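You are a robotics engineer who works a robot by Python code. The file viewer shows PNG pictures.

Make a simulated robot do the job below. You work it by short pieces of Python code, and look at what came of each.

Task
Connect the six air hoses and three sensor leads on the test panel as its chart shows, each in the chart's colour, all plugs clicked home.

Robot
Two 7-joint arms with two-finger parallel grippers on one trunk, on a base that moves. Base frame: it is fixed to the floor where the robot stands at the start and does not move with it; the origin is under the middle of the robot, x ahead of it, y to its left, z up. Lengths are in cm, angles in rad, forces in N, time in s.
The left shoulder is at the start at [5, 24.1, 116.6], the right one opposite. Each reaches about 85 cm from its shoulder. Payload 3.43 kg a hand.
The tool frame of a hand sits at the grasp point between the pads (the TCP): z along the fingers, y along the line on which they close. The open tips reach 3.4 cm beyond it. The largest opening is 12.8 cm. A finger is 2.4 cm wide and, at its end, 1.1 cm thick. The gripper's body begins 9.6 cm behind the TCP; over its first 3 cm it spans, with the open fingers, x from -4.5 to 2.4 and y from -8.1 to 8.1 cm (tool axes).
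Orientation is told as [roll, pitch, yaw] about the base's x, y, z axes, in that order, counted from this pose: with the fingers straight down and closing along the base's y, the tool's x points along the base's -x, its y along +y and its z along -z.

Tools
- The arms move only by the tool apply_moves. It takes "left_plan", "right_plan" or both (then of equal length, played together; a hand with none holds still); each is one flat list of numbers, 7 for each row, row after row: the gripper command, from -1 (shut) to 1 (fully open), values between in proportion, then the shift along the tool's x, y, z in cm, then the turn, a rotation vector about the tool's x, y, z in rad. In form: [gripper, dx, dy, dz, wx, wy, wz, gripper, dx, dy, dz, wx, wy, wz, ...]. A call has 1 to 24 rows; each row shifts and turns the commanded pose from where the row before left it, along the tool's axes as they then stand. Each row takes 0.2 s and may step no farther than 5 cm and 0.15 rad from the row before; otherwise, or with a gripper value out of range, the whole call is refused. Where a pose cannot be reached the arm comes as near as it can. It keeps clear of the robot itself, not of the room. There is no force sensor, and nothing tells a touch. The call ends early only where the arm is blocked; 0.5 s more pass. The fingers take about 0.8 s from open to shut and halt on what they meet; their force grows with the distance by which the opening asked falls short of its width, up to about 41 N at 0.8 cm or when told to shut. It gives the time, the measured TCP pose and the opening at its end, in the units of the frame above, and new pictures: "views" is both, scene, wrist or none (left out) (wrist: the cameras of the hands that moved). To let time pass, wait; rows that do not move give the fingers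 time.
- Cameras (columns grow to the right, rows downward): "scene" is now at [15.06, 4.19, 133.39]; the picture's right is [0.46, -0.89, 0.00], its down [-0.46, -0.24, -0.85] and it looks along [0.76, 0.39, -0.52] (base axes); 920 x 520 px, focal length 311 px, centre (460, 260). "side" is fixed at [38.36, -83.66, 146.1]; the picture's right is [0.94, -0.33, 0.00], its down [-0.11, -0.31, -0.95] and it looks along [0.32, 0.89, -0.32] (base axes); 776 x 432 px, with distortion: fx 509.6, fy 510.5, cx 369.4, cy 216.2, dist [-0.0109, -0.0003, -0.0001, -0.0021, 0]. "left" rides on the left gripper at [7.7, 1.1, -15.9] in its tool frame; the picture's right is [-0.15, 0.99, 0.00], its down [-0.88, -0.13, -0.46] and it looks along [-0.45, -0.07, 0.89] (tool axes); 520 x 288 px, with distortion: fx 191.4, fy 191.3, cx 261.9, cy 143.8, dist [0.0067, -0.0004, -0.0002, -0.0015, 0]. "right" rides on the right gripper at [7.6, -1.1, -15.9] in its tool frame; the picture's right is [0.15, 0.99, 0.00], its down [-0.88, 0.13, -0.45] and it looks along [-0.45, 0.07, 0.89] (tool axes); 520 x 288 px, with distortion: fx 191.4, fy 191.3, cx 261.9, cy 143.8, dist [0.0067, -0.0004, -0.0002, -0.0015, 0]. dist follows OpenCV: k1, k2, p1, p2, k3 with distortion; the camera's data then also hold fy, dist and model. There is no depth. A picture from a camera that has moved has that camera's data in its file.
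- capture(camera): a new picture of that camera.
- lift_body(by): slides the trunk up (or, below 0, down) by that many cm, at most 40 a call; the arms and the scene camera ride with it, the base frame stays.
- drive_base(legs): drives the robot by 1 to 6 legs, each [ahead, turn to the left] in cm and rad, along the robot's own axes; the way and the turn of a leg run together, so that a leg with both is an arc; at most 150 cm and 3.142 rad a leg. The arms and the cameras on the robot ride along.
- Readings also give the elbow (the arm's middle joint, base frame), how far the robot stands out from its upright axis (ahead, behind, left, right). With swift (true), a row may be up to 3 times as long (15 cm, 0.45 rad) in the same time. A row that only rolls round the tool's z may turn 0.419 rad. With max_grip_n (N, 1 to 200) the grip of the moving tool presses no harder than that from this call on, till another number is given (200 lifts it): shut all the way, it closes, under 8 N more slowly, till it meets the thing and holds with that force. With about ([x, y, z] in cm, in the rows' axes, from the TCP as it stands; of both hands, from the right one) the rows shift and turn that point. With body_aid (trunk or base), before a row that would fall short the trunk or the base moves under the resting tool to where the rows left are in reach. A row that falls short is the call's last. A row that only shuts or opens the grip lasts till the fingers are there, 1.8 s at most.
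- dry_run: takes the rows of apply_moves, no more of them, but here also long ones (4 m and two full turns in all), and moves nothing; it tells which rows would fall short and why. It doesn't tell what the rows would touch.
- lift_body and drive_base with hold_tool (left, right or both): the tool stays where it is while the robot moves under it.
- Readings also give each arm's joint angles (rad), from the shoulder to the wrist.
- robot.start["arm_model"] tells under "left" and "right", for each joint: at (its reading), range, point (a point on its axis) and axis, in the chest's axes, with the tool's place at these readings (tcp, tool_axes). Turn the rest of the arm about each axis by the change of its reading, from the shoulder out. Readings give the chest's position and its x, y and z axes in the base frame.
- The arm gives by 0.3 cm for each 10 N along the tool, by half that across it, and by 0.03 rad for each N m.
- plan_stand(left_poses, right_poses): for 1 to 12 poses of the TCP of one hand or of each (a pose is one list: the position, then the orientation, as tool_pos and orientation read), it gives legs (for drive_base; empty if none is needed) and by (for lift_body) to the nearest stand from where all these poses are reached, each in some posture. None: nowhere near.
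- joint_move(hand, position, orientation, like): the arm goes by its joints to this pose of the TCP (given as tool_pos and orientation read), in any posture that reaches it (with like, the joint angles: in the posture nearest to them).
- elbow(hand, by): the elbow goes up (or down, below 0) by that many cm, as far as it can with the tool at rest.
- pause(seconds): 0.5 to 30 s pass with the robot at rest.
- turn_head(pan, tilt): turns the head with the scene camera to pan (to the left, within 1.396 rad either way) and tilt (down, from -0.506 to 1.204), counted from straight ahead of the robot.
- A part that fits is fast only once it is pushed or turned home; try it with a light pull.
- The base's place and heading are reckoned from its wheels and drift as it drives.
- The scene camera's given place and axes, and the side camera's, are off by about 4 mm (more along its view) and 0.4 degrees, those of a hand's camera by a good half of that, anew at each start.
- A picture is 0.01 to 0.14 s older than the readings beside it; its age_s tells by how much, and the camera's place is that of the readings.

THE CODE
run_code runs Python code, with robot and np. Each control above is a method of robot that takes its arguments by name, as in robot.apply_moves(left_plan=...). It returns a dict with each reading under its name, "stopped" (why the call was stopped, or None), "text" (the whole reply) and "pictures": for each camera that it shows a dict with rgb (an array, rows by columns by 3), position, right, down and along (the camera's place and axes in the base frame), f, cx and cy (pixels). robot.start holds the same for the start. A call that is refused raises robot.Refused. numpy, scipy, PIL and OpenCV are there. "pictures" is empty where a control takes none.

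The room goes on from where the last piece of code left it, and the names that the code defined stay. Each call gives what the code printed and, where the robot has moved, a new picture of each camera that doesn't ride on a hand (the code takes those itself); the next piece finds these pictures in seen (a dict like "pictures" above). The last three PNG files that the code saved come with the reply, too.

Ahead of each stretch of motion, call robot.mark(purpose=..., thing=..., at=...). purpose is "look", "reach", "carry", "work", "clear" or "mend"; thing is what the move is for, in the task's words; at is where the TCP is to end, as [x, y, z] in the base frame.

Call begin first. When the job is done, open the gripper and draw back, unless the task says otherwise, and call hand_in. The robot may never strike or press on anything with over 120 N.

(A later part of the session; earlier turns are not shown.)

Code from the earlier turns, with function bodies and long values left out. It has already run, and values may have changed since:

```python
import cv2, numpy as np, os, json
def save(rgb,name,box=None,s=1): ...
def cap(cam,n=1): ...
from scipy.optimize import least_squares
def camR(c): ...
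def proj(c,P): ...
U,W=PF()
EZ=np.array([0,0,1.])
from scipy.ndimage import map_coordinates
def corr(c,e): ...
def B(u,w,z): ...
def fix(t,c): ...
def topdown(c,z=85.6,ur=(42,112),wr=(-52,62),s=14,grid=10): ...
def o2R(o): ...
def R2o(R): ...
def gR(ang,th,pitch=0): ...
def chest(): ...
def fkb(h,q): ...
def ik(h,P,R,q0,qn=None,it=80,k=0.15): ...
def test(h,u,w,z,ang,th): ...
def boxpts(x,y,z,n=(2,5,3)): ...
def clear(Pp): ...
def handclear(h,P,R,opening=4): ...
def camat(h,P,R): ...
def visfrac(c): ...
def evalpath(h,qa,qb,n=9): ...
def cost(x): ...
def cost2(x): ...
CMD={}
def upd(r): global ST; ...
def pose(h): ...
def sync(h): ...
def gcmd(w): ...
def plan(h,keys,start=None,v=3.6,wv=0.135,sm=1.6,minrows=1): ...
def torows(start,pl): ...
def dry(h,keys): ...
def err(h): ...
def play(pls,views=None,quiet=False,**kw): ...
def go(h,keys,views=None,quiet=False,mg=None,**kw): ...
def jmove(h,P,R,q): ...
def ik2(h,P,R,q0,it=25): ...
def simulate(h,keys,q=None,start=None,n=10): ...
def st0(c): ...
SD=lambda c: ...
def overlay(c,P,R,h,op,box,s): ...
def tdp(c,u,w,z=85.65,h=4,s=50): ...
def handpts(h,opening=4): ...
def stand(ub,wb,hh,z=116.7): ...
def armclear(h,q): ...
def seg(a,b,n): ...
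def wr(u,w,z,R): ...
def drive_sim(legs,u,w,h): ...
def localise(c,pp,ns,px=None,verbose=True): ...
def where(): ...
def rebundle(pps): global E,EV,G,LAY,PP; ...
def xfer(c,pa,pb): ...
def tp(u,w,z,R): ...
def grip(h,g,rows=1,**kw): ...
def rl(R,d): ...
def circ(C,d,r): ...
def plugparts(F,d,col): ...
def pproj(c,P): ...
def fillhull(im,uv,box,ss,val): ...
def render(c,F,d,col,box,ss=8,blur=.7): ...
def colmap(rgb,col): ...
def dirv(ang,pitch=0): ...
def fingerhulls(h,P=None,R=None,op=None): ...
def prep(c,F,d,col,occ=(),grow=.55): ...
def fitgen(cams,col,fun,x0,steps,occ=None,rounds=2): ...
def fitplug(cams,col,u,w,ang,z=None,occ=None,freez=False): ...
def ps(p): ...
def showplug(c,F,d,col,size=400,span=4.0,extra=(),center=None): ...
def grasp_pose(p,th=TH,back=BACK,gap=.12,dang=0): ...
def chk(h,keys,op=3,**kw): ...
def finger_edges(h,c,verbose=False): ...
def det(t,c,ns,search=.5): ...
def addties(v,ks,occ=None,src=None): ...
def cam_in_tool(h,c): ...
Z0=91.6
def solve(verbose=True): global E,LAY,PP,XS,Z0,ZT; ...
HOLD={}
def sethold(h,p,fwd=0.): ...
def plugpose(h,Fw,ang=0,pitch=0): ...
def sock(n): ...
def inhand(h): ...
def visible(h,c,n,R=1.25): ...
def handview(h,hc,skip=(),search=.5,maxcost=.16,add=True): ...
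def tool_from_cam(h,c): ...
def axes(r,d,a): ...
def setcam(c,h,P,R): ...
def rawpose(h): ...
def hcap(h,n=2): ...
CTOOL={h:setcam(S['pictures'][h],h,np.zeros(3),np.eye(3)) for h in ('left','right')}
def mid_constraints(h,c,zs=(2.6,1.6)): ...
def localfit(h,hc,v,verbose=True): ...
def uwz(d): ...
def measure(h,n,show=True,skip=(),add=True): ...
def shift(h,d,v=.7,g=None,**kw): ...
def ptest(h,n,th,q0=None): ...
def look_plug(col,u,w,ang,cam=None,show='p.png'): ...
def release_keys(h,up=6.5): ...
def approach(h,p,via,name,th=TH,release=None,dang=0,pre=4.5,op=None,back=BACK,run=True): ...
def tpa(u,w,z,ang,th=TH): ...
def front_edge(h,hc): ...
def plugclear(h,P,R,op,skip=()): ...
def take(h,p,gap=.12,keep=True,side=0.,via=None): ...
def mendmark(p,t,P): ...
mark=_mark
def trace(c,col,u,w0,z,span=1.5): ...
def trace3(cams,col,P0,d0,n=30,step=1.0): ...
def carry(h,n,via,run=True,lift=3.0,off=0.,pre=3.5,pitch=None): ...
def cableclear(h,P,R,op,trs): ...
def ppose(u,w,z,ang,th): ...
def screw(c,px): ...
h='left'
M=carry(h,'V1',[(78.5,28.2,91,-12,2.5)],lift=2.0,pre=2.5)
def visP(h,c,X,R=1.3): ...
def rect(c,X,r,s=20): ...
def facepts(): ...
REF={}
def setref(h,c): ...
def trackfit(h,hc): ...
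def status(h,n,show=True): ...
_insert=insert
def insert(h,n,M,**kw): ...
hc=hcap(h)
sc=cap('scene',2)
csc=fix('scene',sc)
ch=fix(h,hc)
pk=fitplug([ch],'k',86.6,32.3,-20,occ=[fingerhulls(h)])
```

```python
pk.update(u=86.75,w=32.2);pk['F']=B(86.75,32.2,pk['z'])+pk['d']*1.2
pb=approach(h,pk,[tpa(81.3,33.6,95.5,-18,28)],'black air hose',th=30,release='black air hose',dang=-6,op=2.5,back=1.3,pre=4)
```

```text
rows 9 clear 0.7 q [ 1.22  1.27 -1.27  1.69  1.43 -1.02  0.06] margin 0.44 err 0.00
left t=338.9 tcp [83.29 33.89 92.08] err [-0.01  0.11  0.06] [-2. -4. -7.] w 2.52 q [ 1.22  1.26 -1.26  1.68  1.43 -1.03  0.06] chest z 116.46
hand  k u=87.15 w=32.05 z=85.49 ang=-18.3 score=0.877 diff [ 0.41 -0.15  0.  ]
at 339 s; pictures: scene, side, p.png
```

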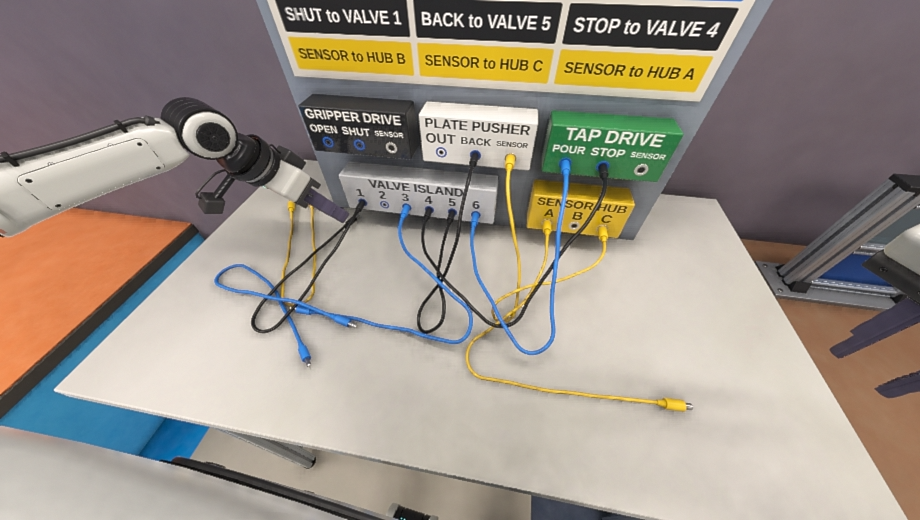

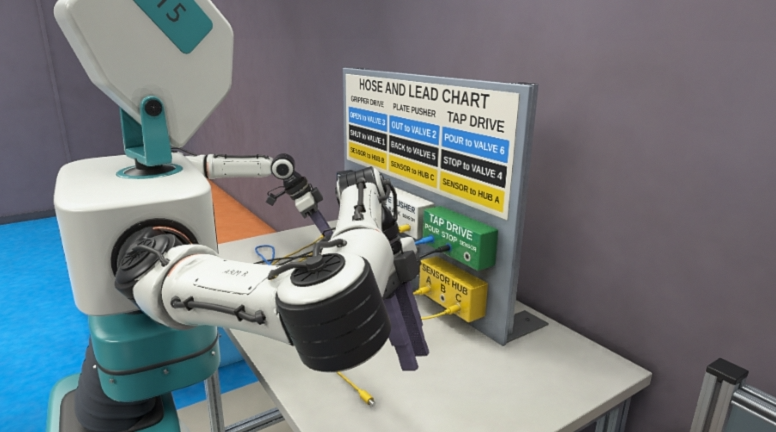

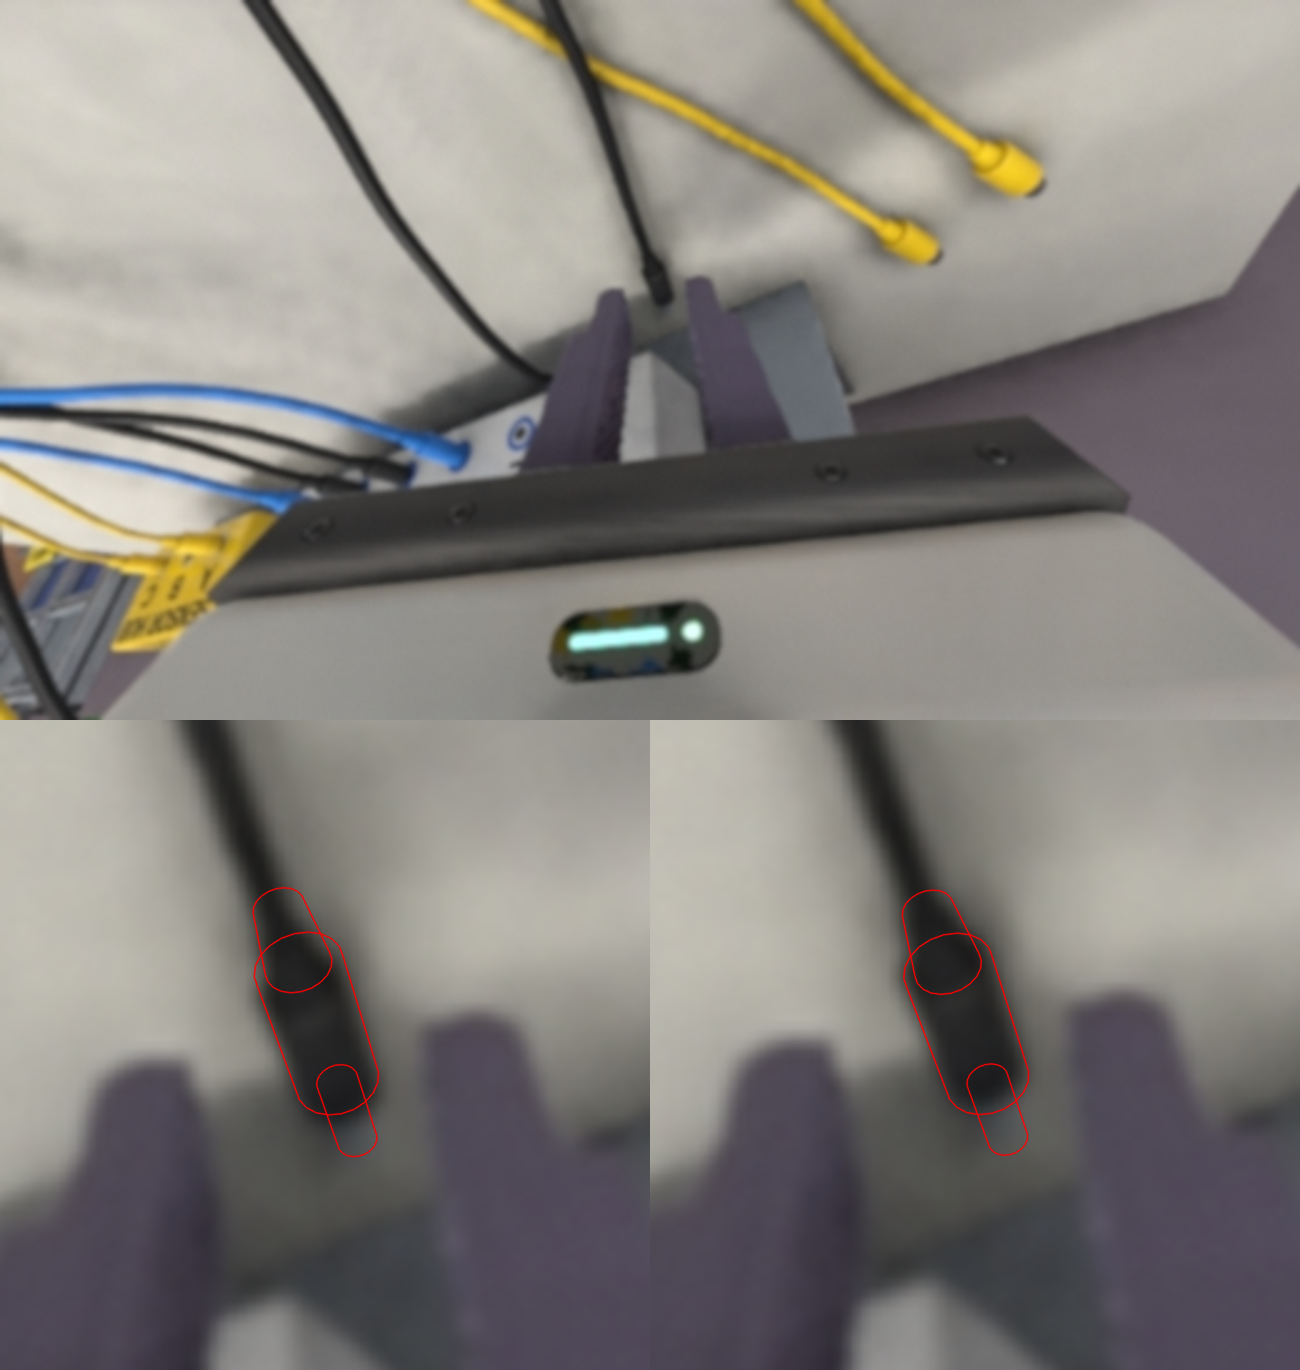

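```python
pb['F']=pb['F']-pb['d']*.15
Pg,Rg=grasp_pose(pb,30,1.3,dang=-6);print(handclear(h,Pg,Rg,2.5),plugclear(h,Pg,Rg,2.5))
if take(h,pb,gap=.08):
    M=carry(h,'G2',[(83.5,34.3,88.5,-22,2.2),(79.5,33,98,-14),(78.5,27.5,104.5,-3)],lift=.8)
    sc=cap('scene',2);csc=fix('scene',sc);save(topdown(csc,ur=(42,100),wr=(0,62),s=22,grid=5),'top.png')
```

```text
1.1846804143217358 (1.3, 'V1')
height error before closing 0.03
left t=340.9 tcp [85.51 32.88 88.63] err [0.14 0.05 0.12] [ 2. -1.  1.] w 1.13 q [ 1.19  1.17 -1.31  1.58  1.4  -0.95  0.06] chest z 116.56
hold [-1.05  0.    4.11] front edge -0.13 height error 0.02
plugs (1.9, 'V1') at the end (11.3, 'V1')
rows 13 clear 1.0 q [ 1.64  1.05 -1.3   1.88  1.29 -1.55  0.88] margin 0.41 err 0.00
left t=343.9 tcp [ 81.35  25.49 107.  ] err [ 0.12 -0.01  0.02] [-6. -2.  2.] w 1.13 q [ 1.51  1.03 -1.14  1.89  1.24 -1.61  0.86] chest z 116.62
G1 0.01 [ 0.08 -0.12] | P1 0.03 [-0.03 -0.  ] | V2 0.33 [ 0.05 -0.13] | HB 0.03 [0.09 0.13]
local [-0.05 -0.07 -0.13  0.03  2.88 -4.1 ] res px 0.07
tip-socket [-1.1  -0.03 -0.01] dir [1. 0. 0.] | by readings [-0.95 -0.06 -0.03] | by cmd [-1. -0.  0.]
at 346 s; pictures: scene, side, g.png, m.png, top.png
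```

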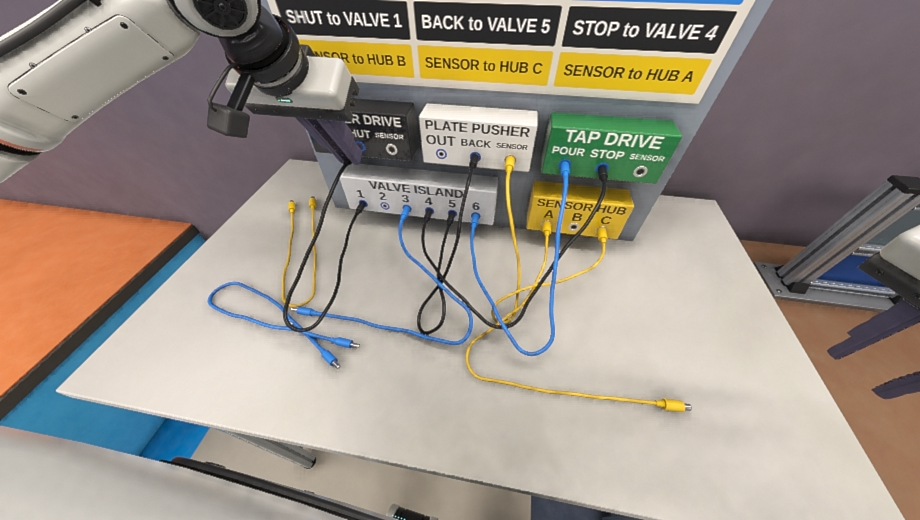

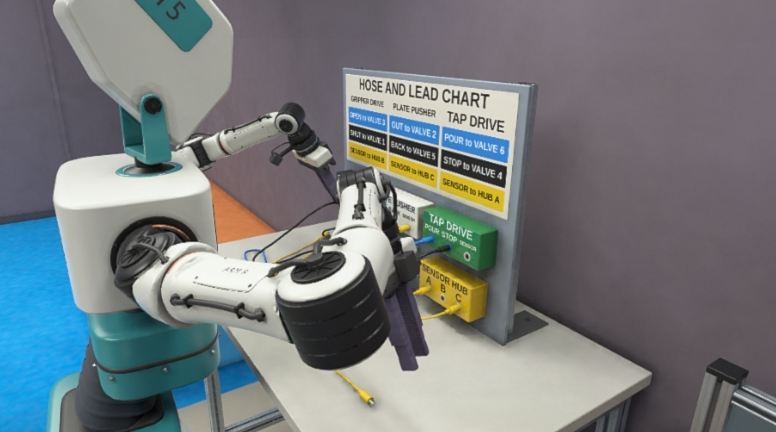

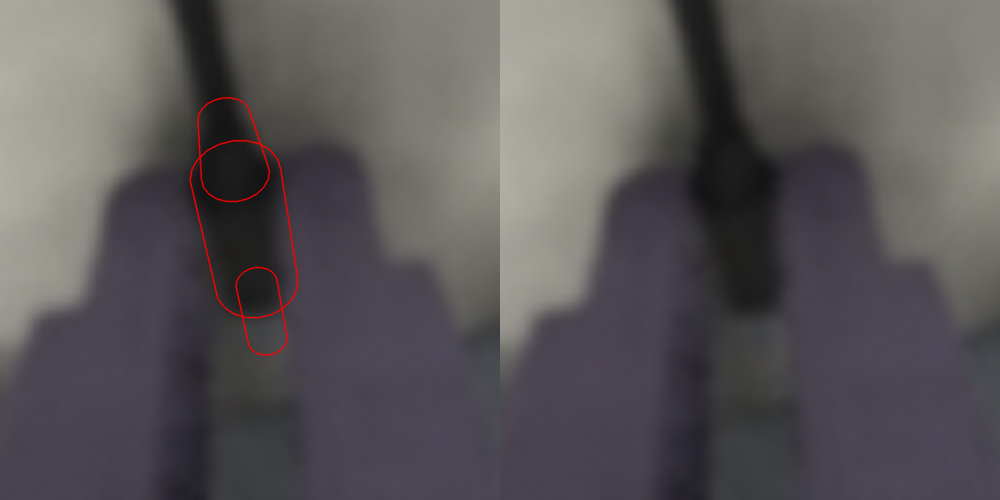

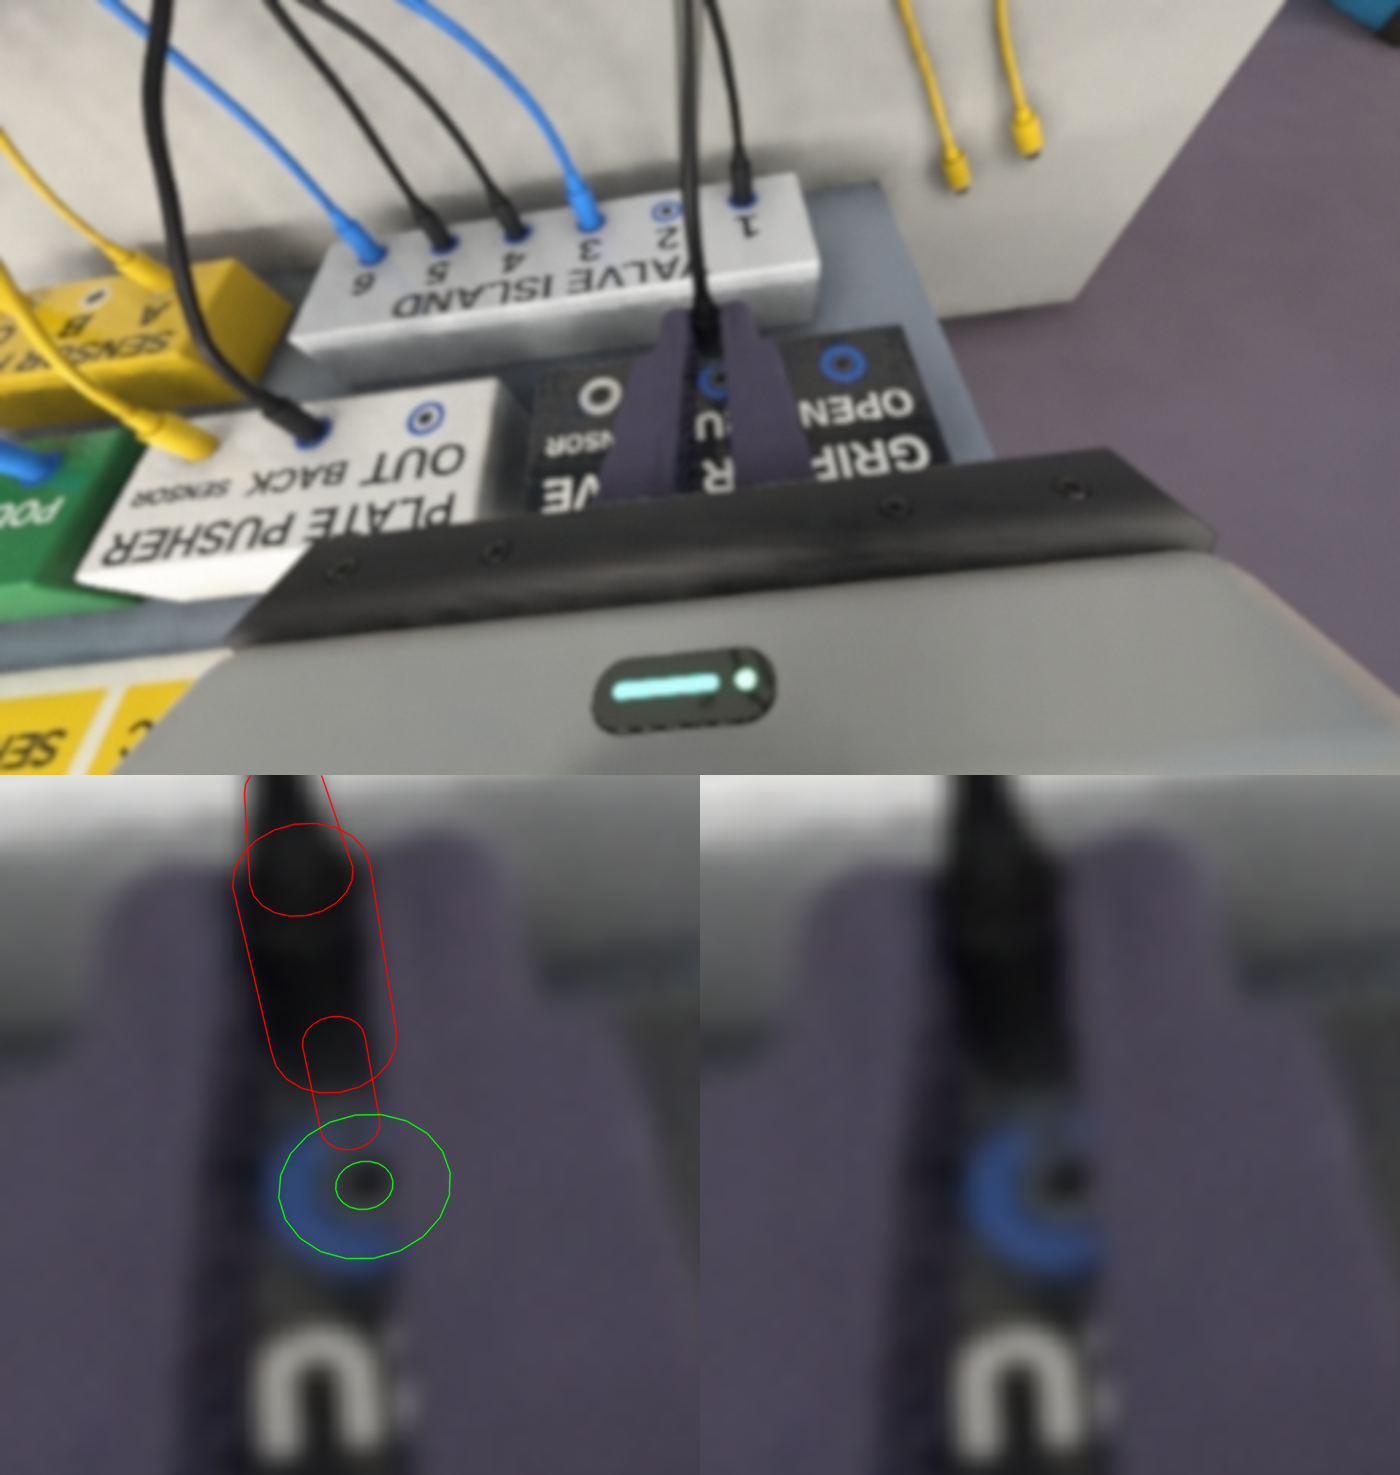

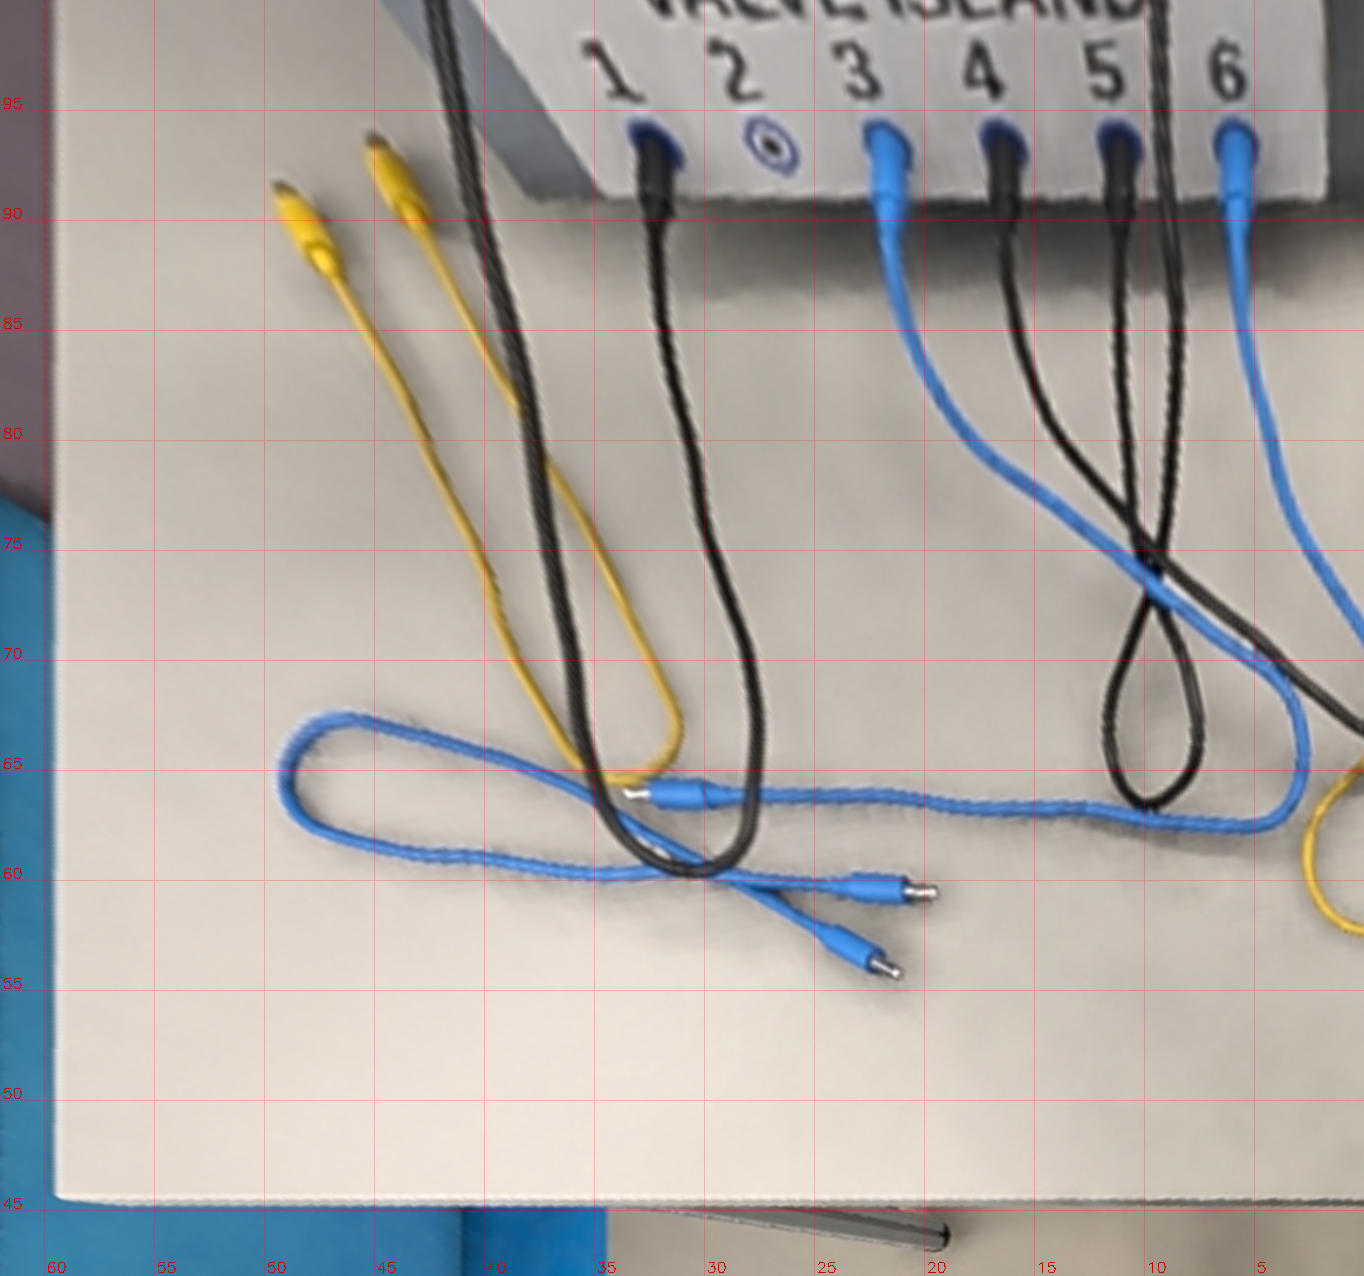

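```python
ok=insert(h,'G2',M,dw=-.08)
sd=cap('side',4);save(sd['rgb'],'side.png',box=(305,160,365,215),s=14)
sc=cap('scene',3);csc=fix('scene',sc);save(topdown(csc,ur=(42,100),wr=(0,62),s=22,grid=5),'top.png')
```

```text
ref patches 31
G1 0.02 [ 0.07 -0.1 ] | G3 0.02 [-0.01 -0.07] | P1 0.03 [-0.01 -0.03] | V2 0.05 [ 0.02 -0.14] | HB 0.05 [0.22 0.06]
F-socket seen [ 0.1   0.04 -0.06] read [ 0.21  0.01 -0.06] cmd [ 1.   -0.05  0.01] rot err [-3. 18.  3.]
G1 0.02 [ 0.09 -0.16] | G3 0.02 [-0.03 -0.13] | P1 0.03 [-0.07 -0.08] | V2 0.06 [ 0.02 -0.22] | HB 0.05 [ 0.07 -0.  ]
F-socket seen [ 0.1   0.04 -0.07] read [ 0.28  0.01 -0.07] cmd [-0.2  -0.05  0.01] rot err [-3. -9.  1.]
G2 HOME AND HOLDS width 1.13
at 349 s; pictures: scene, side, i.png, side.png, top.png
```

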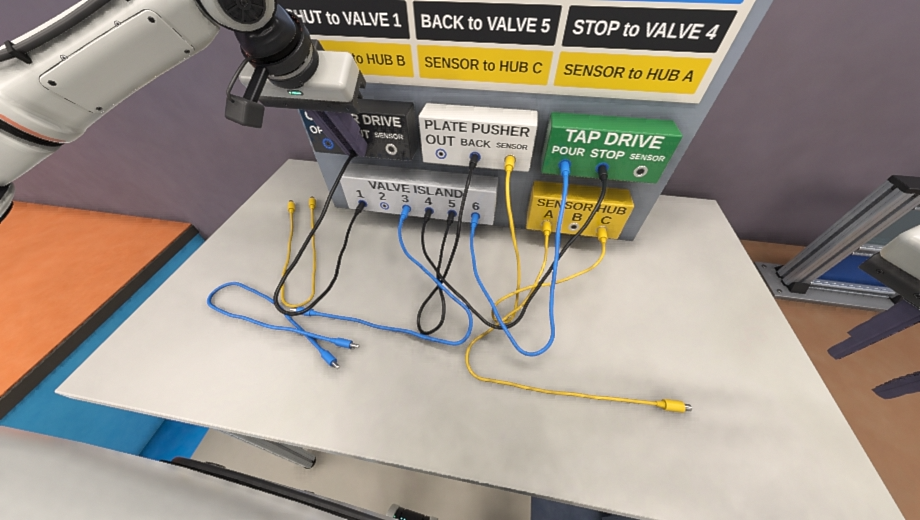

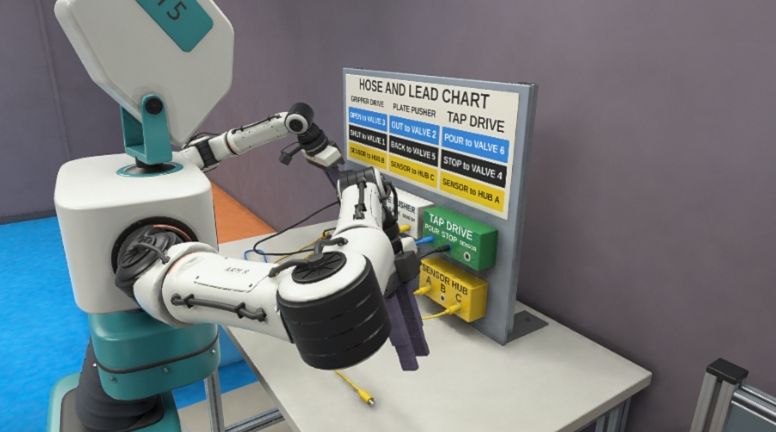

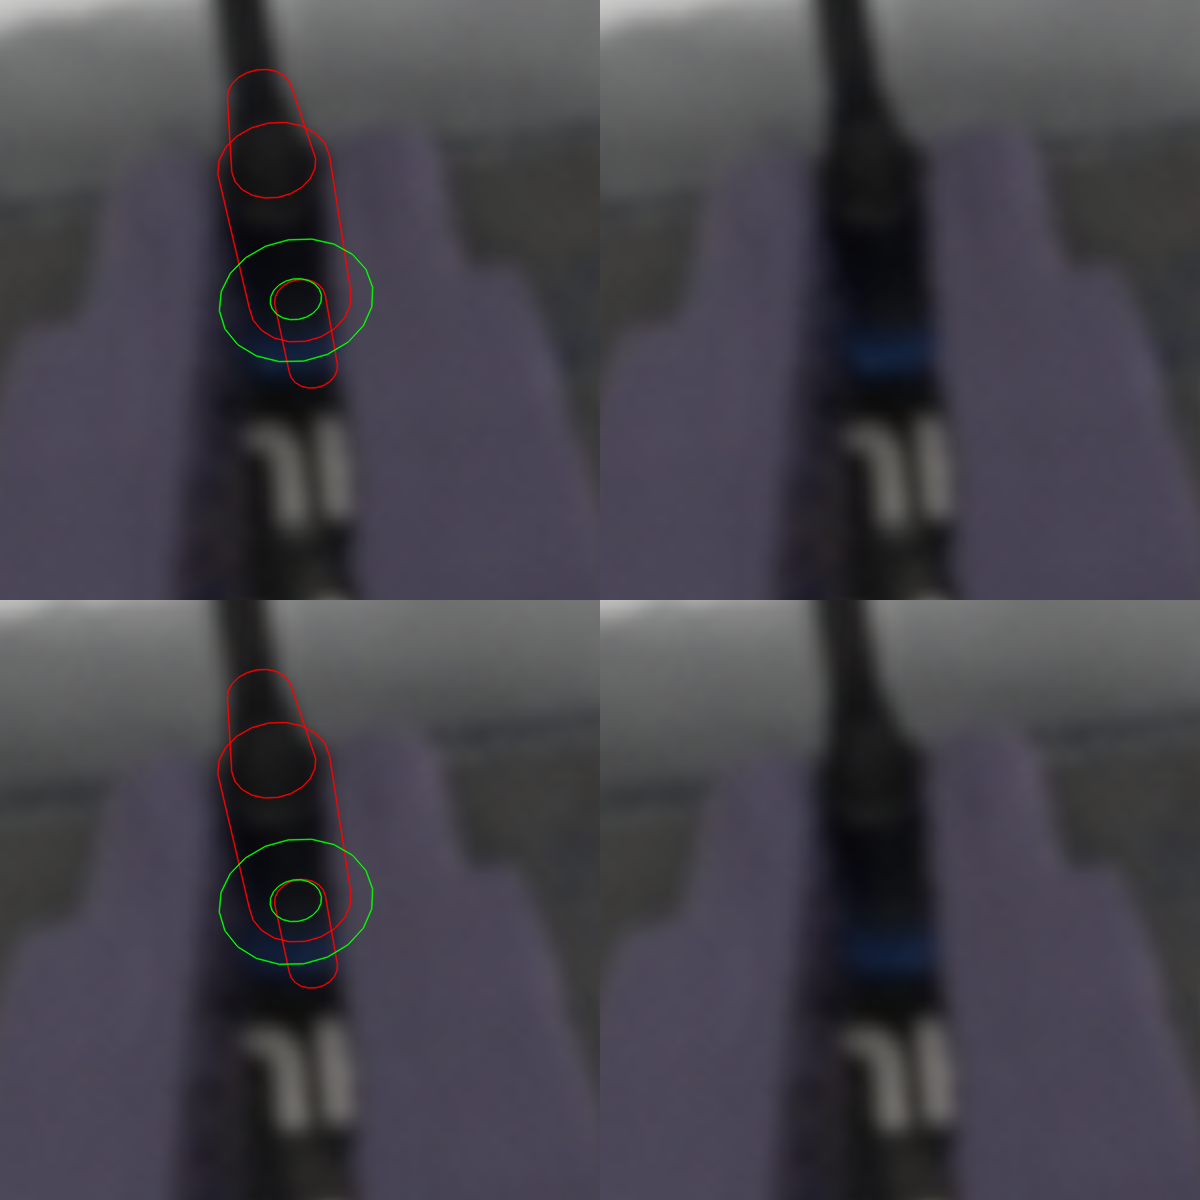

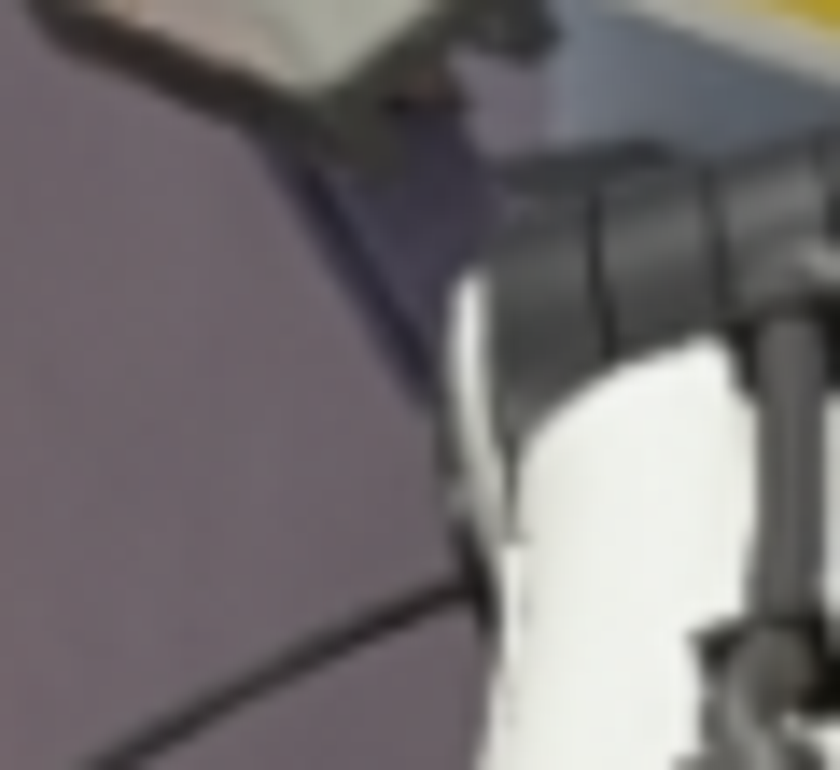

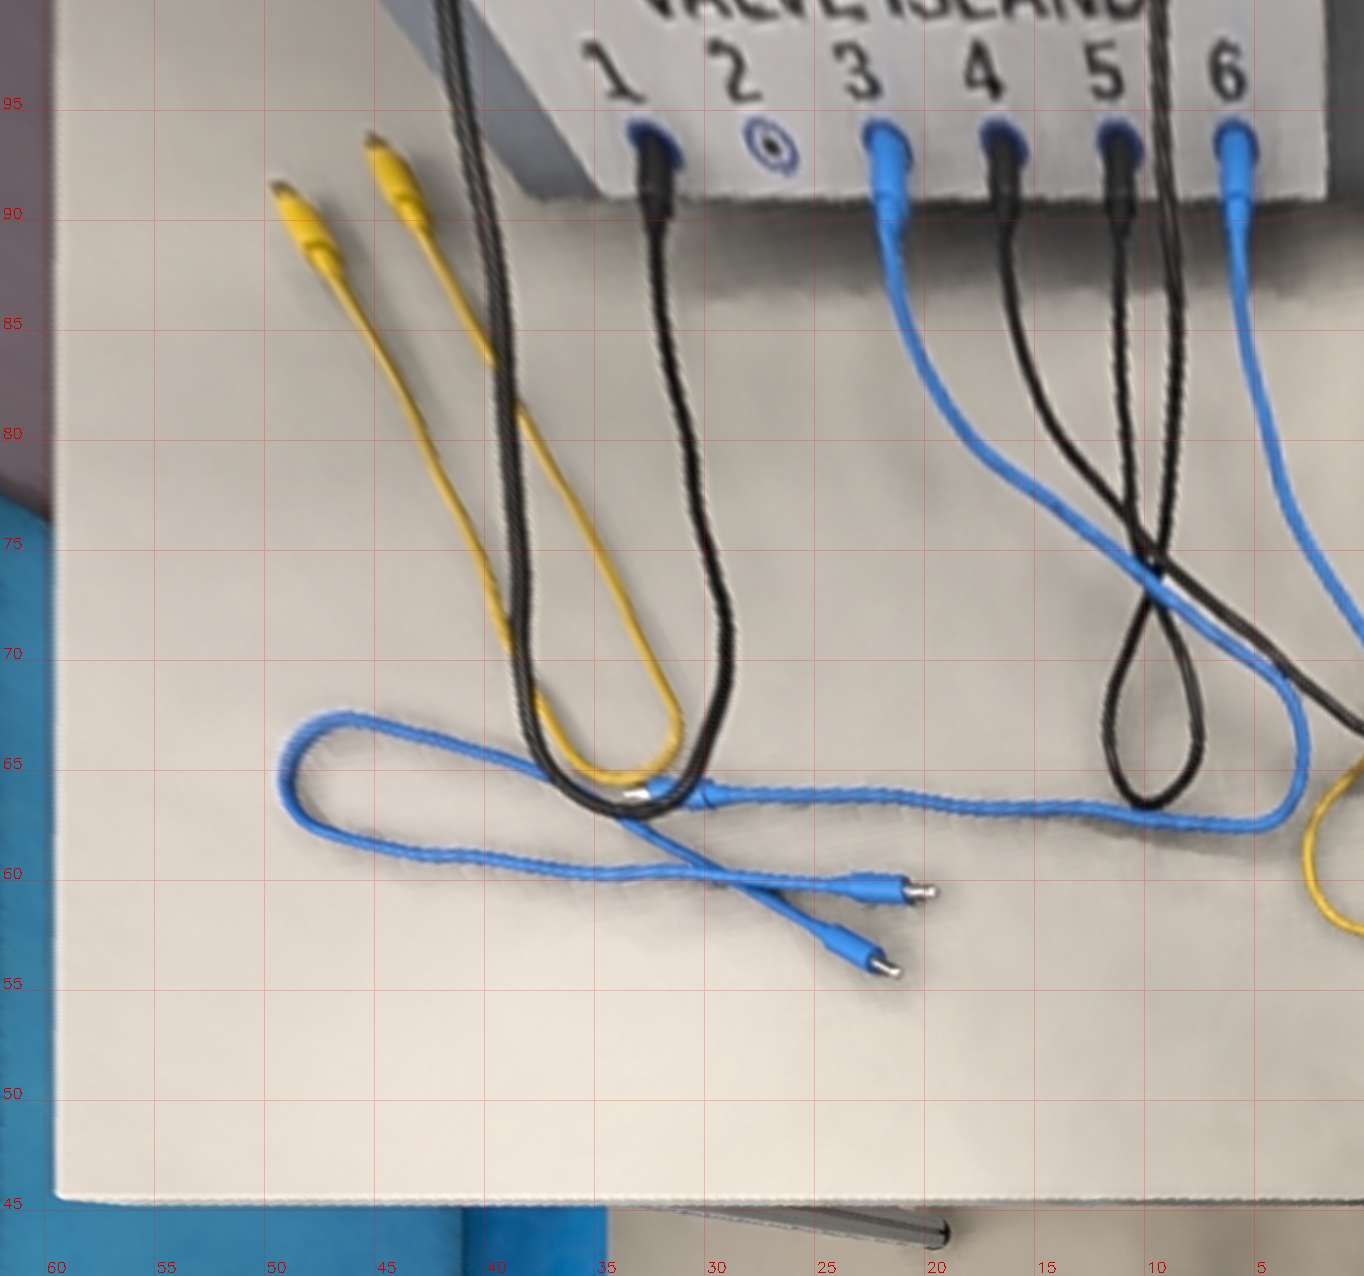

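```python
mark('work','black air hose',plugpose(h,sock('G2'))[0])
grip(h,gcmd(1.9),quiet=True);shift(h,-U*.2,.8,quiet=True);grip(h,-1);s0=status(h,'G2')
shift(h,U*1.1,.6,quiet=True);s1=status(h,'G2')
shift(h,-U*1.25,.8,quiet=True);s2=status(h,'G2')
print('advance',s1['e'][0]-s0['e'][0],s2['e'][0]-s0['e'][0]);save(np.vstack([s0['im'],s1['im']]),'i.png')
```

```text
left t=351.0 tcp [ 83.21  25.46 107.01] err [-0.02  0.01  0.01] [1. 1. 0.] w 1.13 q [ 1.52  0.99 -1.17  1.81  1.23 -1.59  0.83] chest z 116.73
G1 0.02 [ 0.01 -0.1 ] | G3 0.01 [-0.09 -0.06] | P1 0.03 [-0.1  -0.01] | V2 0.52 [ 0.03 -0.11] | HB 0.04 [0.16 0.13]
F-socket seen [-0.54 -0.05 -0.02] read [-0.39  0.   -0.06] cmd [-0.4  -0.05  0.01] rot err [-0.  1. -1.]
G1 0.02 [ 0.12 -0.03] | G3 0.01 [0.09 0.02] | P1 0.03 [0.16 0.06] | V2 0.05 [0.12 0.08] | HB 0.05 [0.71 0.31]
F-socket seen [-0.49  0.03 -0.03] read [-0.47 -0.07 -0.05] cmd [ 0.7  -0.05  0.01] rot err [ 1. 26.  2.]
G1 0.02 [-0.   -0.06] | G3 0.01 [-0.07 -0.01] | P1 0.03 [-0.07  0.03] | V2 0.06 [-0.05 -0.07] | HB 0.04 [0.19 0.19]
F-socket seen [-0.49  0.03 -0.04] read [-0.39  0.07 -0.08] cmd [-0.55 -0.05  0.01] rot err [-4. -3. -2.]
advance 0.043489081821683484 0.04270536466323377
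at 353 s; pictures: scene, side, i.png
```

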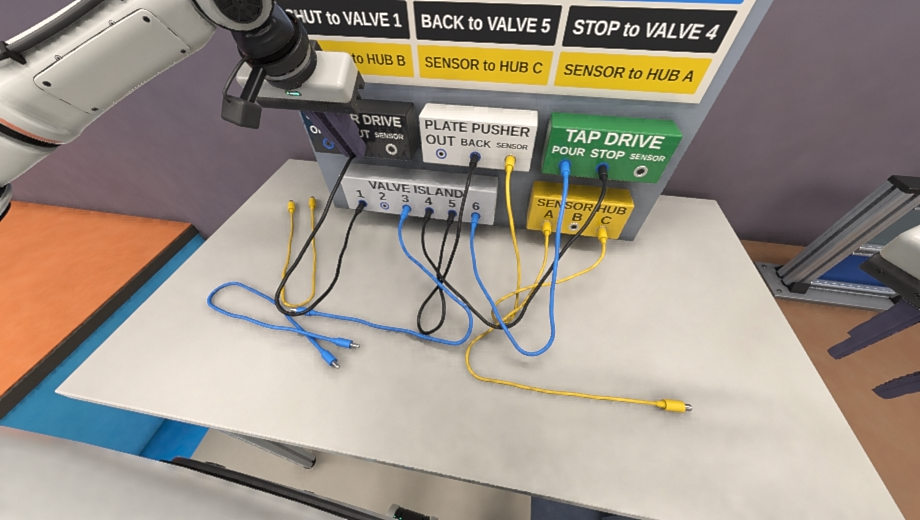

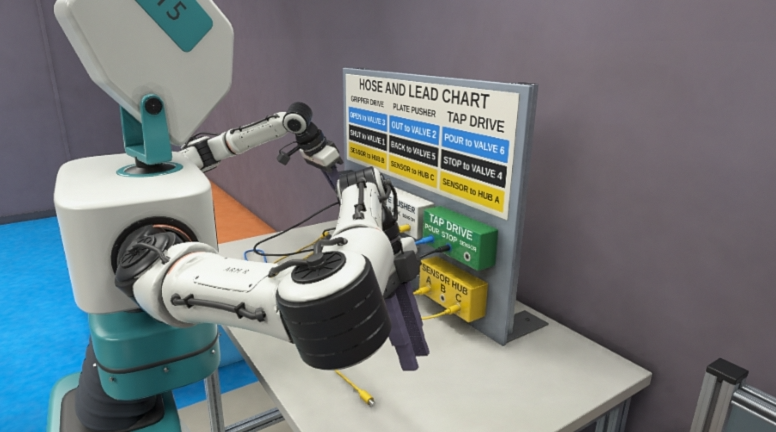

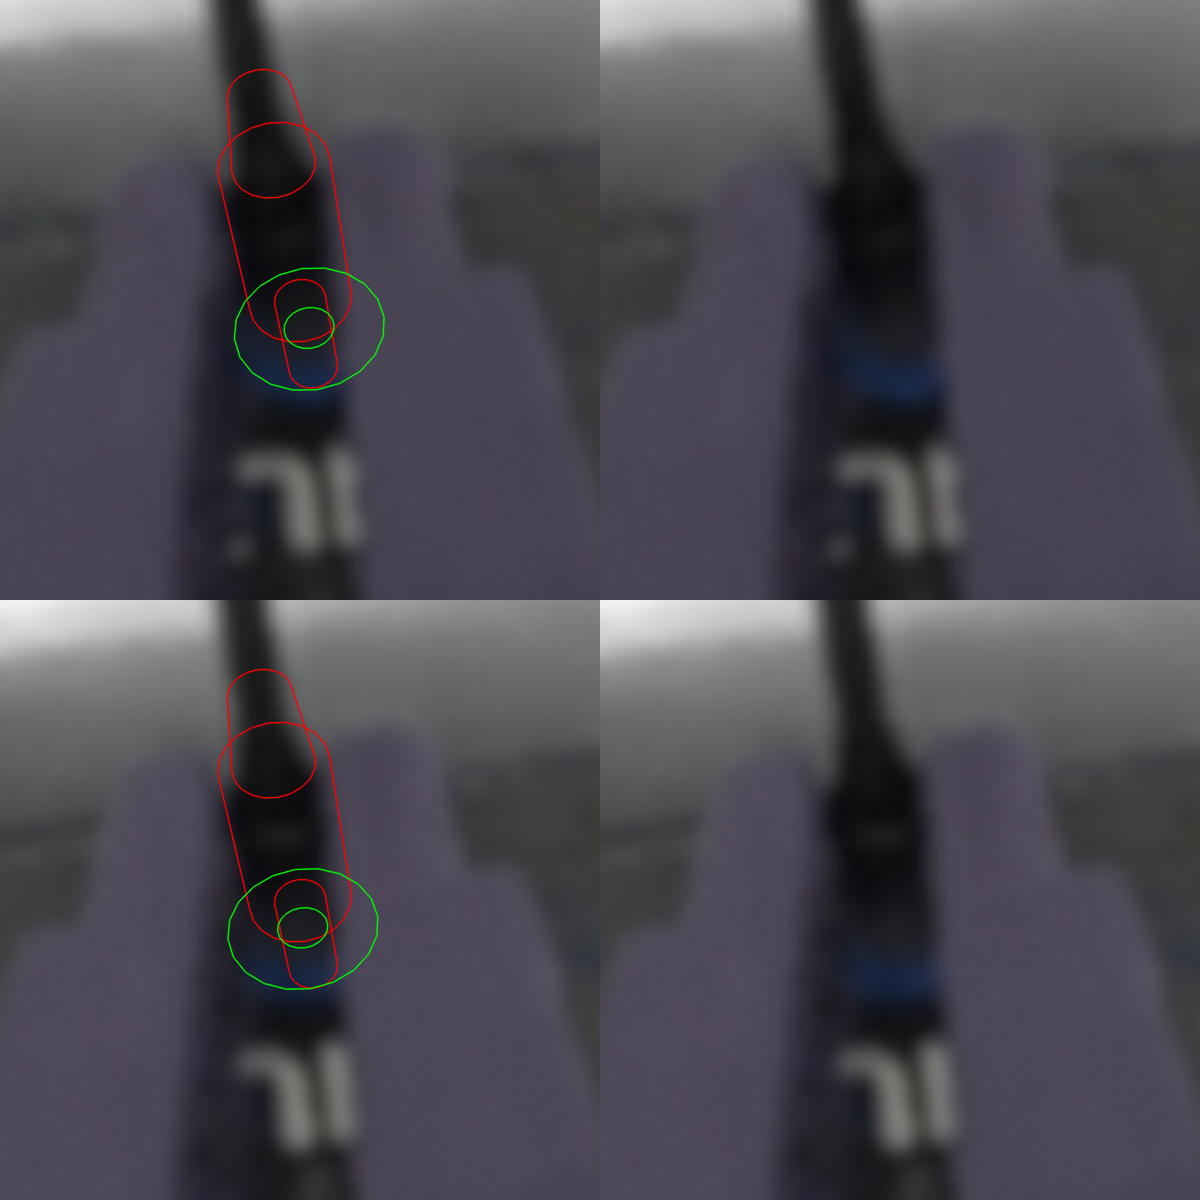

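```python
csc=fix('scene',cap('scene',3))
pi_=fitplug([csc],'y',92,44,27);po=fitplug([csc],'y',89.5,48.3,30);print(ps(pi_),ps(po))
save(np.hstack([showplug(csc,q['F'],q['d'],'y',600,6) for q in (pi_,po)]),'p.png')
for th in (28,33,38):
  for dang in (0,-10,-18):
    P,R=grasp_pose(pi_,th,1.35,dang=dang);q,mm,em=simulate(h,[(P,R)]);print(th,dang,'clear %.2f %.2f'%(handclear(h,P,R,3),handclear(h,P-R[:,2]*4.5,R,3)),'%.2f %.2f arm %.1f'%(mm,em,armclear(h,q)))
```

```text
y u=91.32 w=43.74 z=85.64 ang=27.9 score=0.960 y u=89.25 w=47.83 z=85.64 ang=30.8 score=0.952
28 0 clear 0.38 -0.23 0.45 0.00 arm 2.2
28 -10 clear 0.97 0.81 0.46 0.00 arm 4.0
28 -18 clear 1.69 1.68 0.46 0.00 arm 5.4
33 0 clear -0.15 -0.24 0.45 0.00 arm 3.6
33 -10 clear 0.95 0.86 0.46 0.00 arm 5.4
33 -18 clear 1.94 2.18 0.47 0.00 arm 6.8
38 0 clear 0.70 1.00 0.46 0.00 arm 5.1
38 -10 clear 1.82 2.05 0.47 0.00 arm 6.8
38 -18 clear 1.98 3.00 0.48 0.00 arm 8.2
at 353 s; pictures: p.png
```

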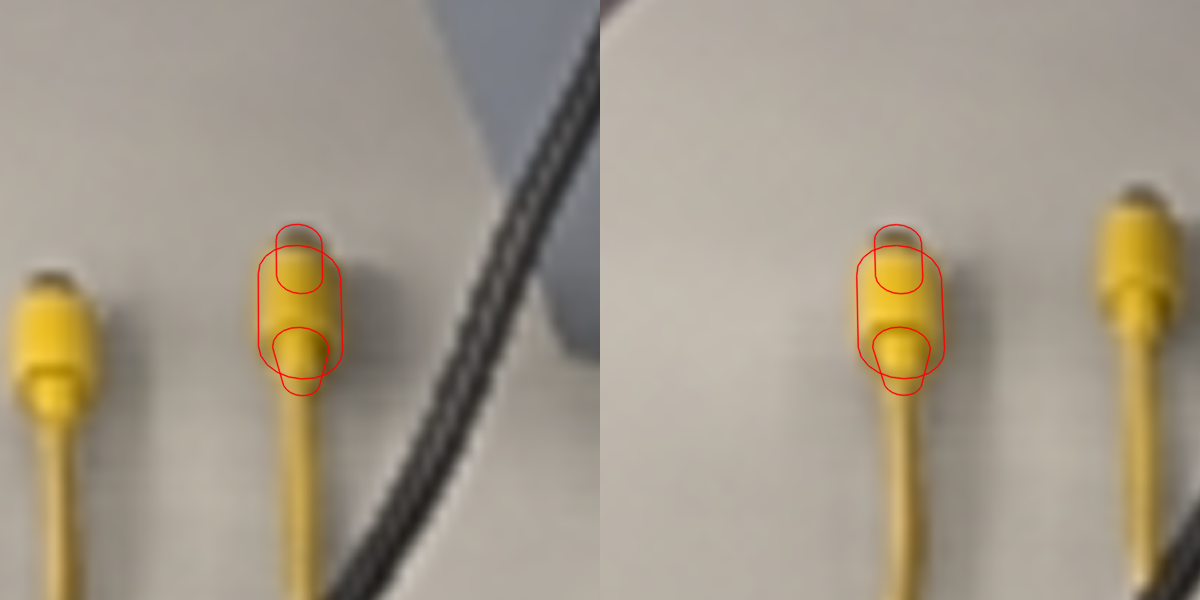

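```python
pb=approach(h,pi_,[tpa(80.5,33,108,4,33),tpa(82,42.5,98,12,38)],'yellow sensor lead',th=38,release='black air hose',dang=-14,op=3.0,back=1.3)
```

```text
rows 14 clear 0.9 q [ 1.5   1.27 -1.67  1.68  1.   -0.94  0.94] margin 0.39 err 0.00
left t=357.0 tcp [86.47 42.68 91.9 ] err [-0.04  0.16 -0.07] [-2.  1.  3.] w 3.03 q [ 1.19  1.26 -1.3   1.67  0.96 -1.02  0.87] chest z 116.83
hand  y u=91.55 w=43.75 z=85.64 ang=26.3 score=0.975 diff [ 0.24 -0.02  0.  ]
at 357 s; pictures: scene, side, p.png
```

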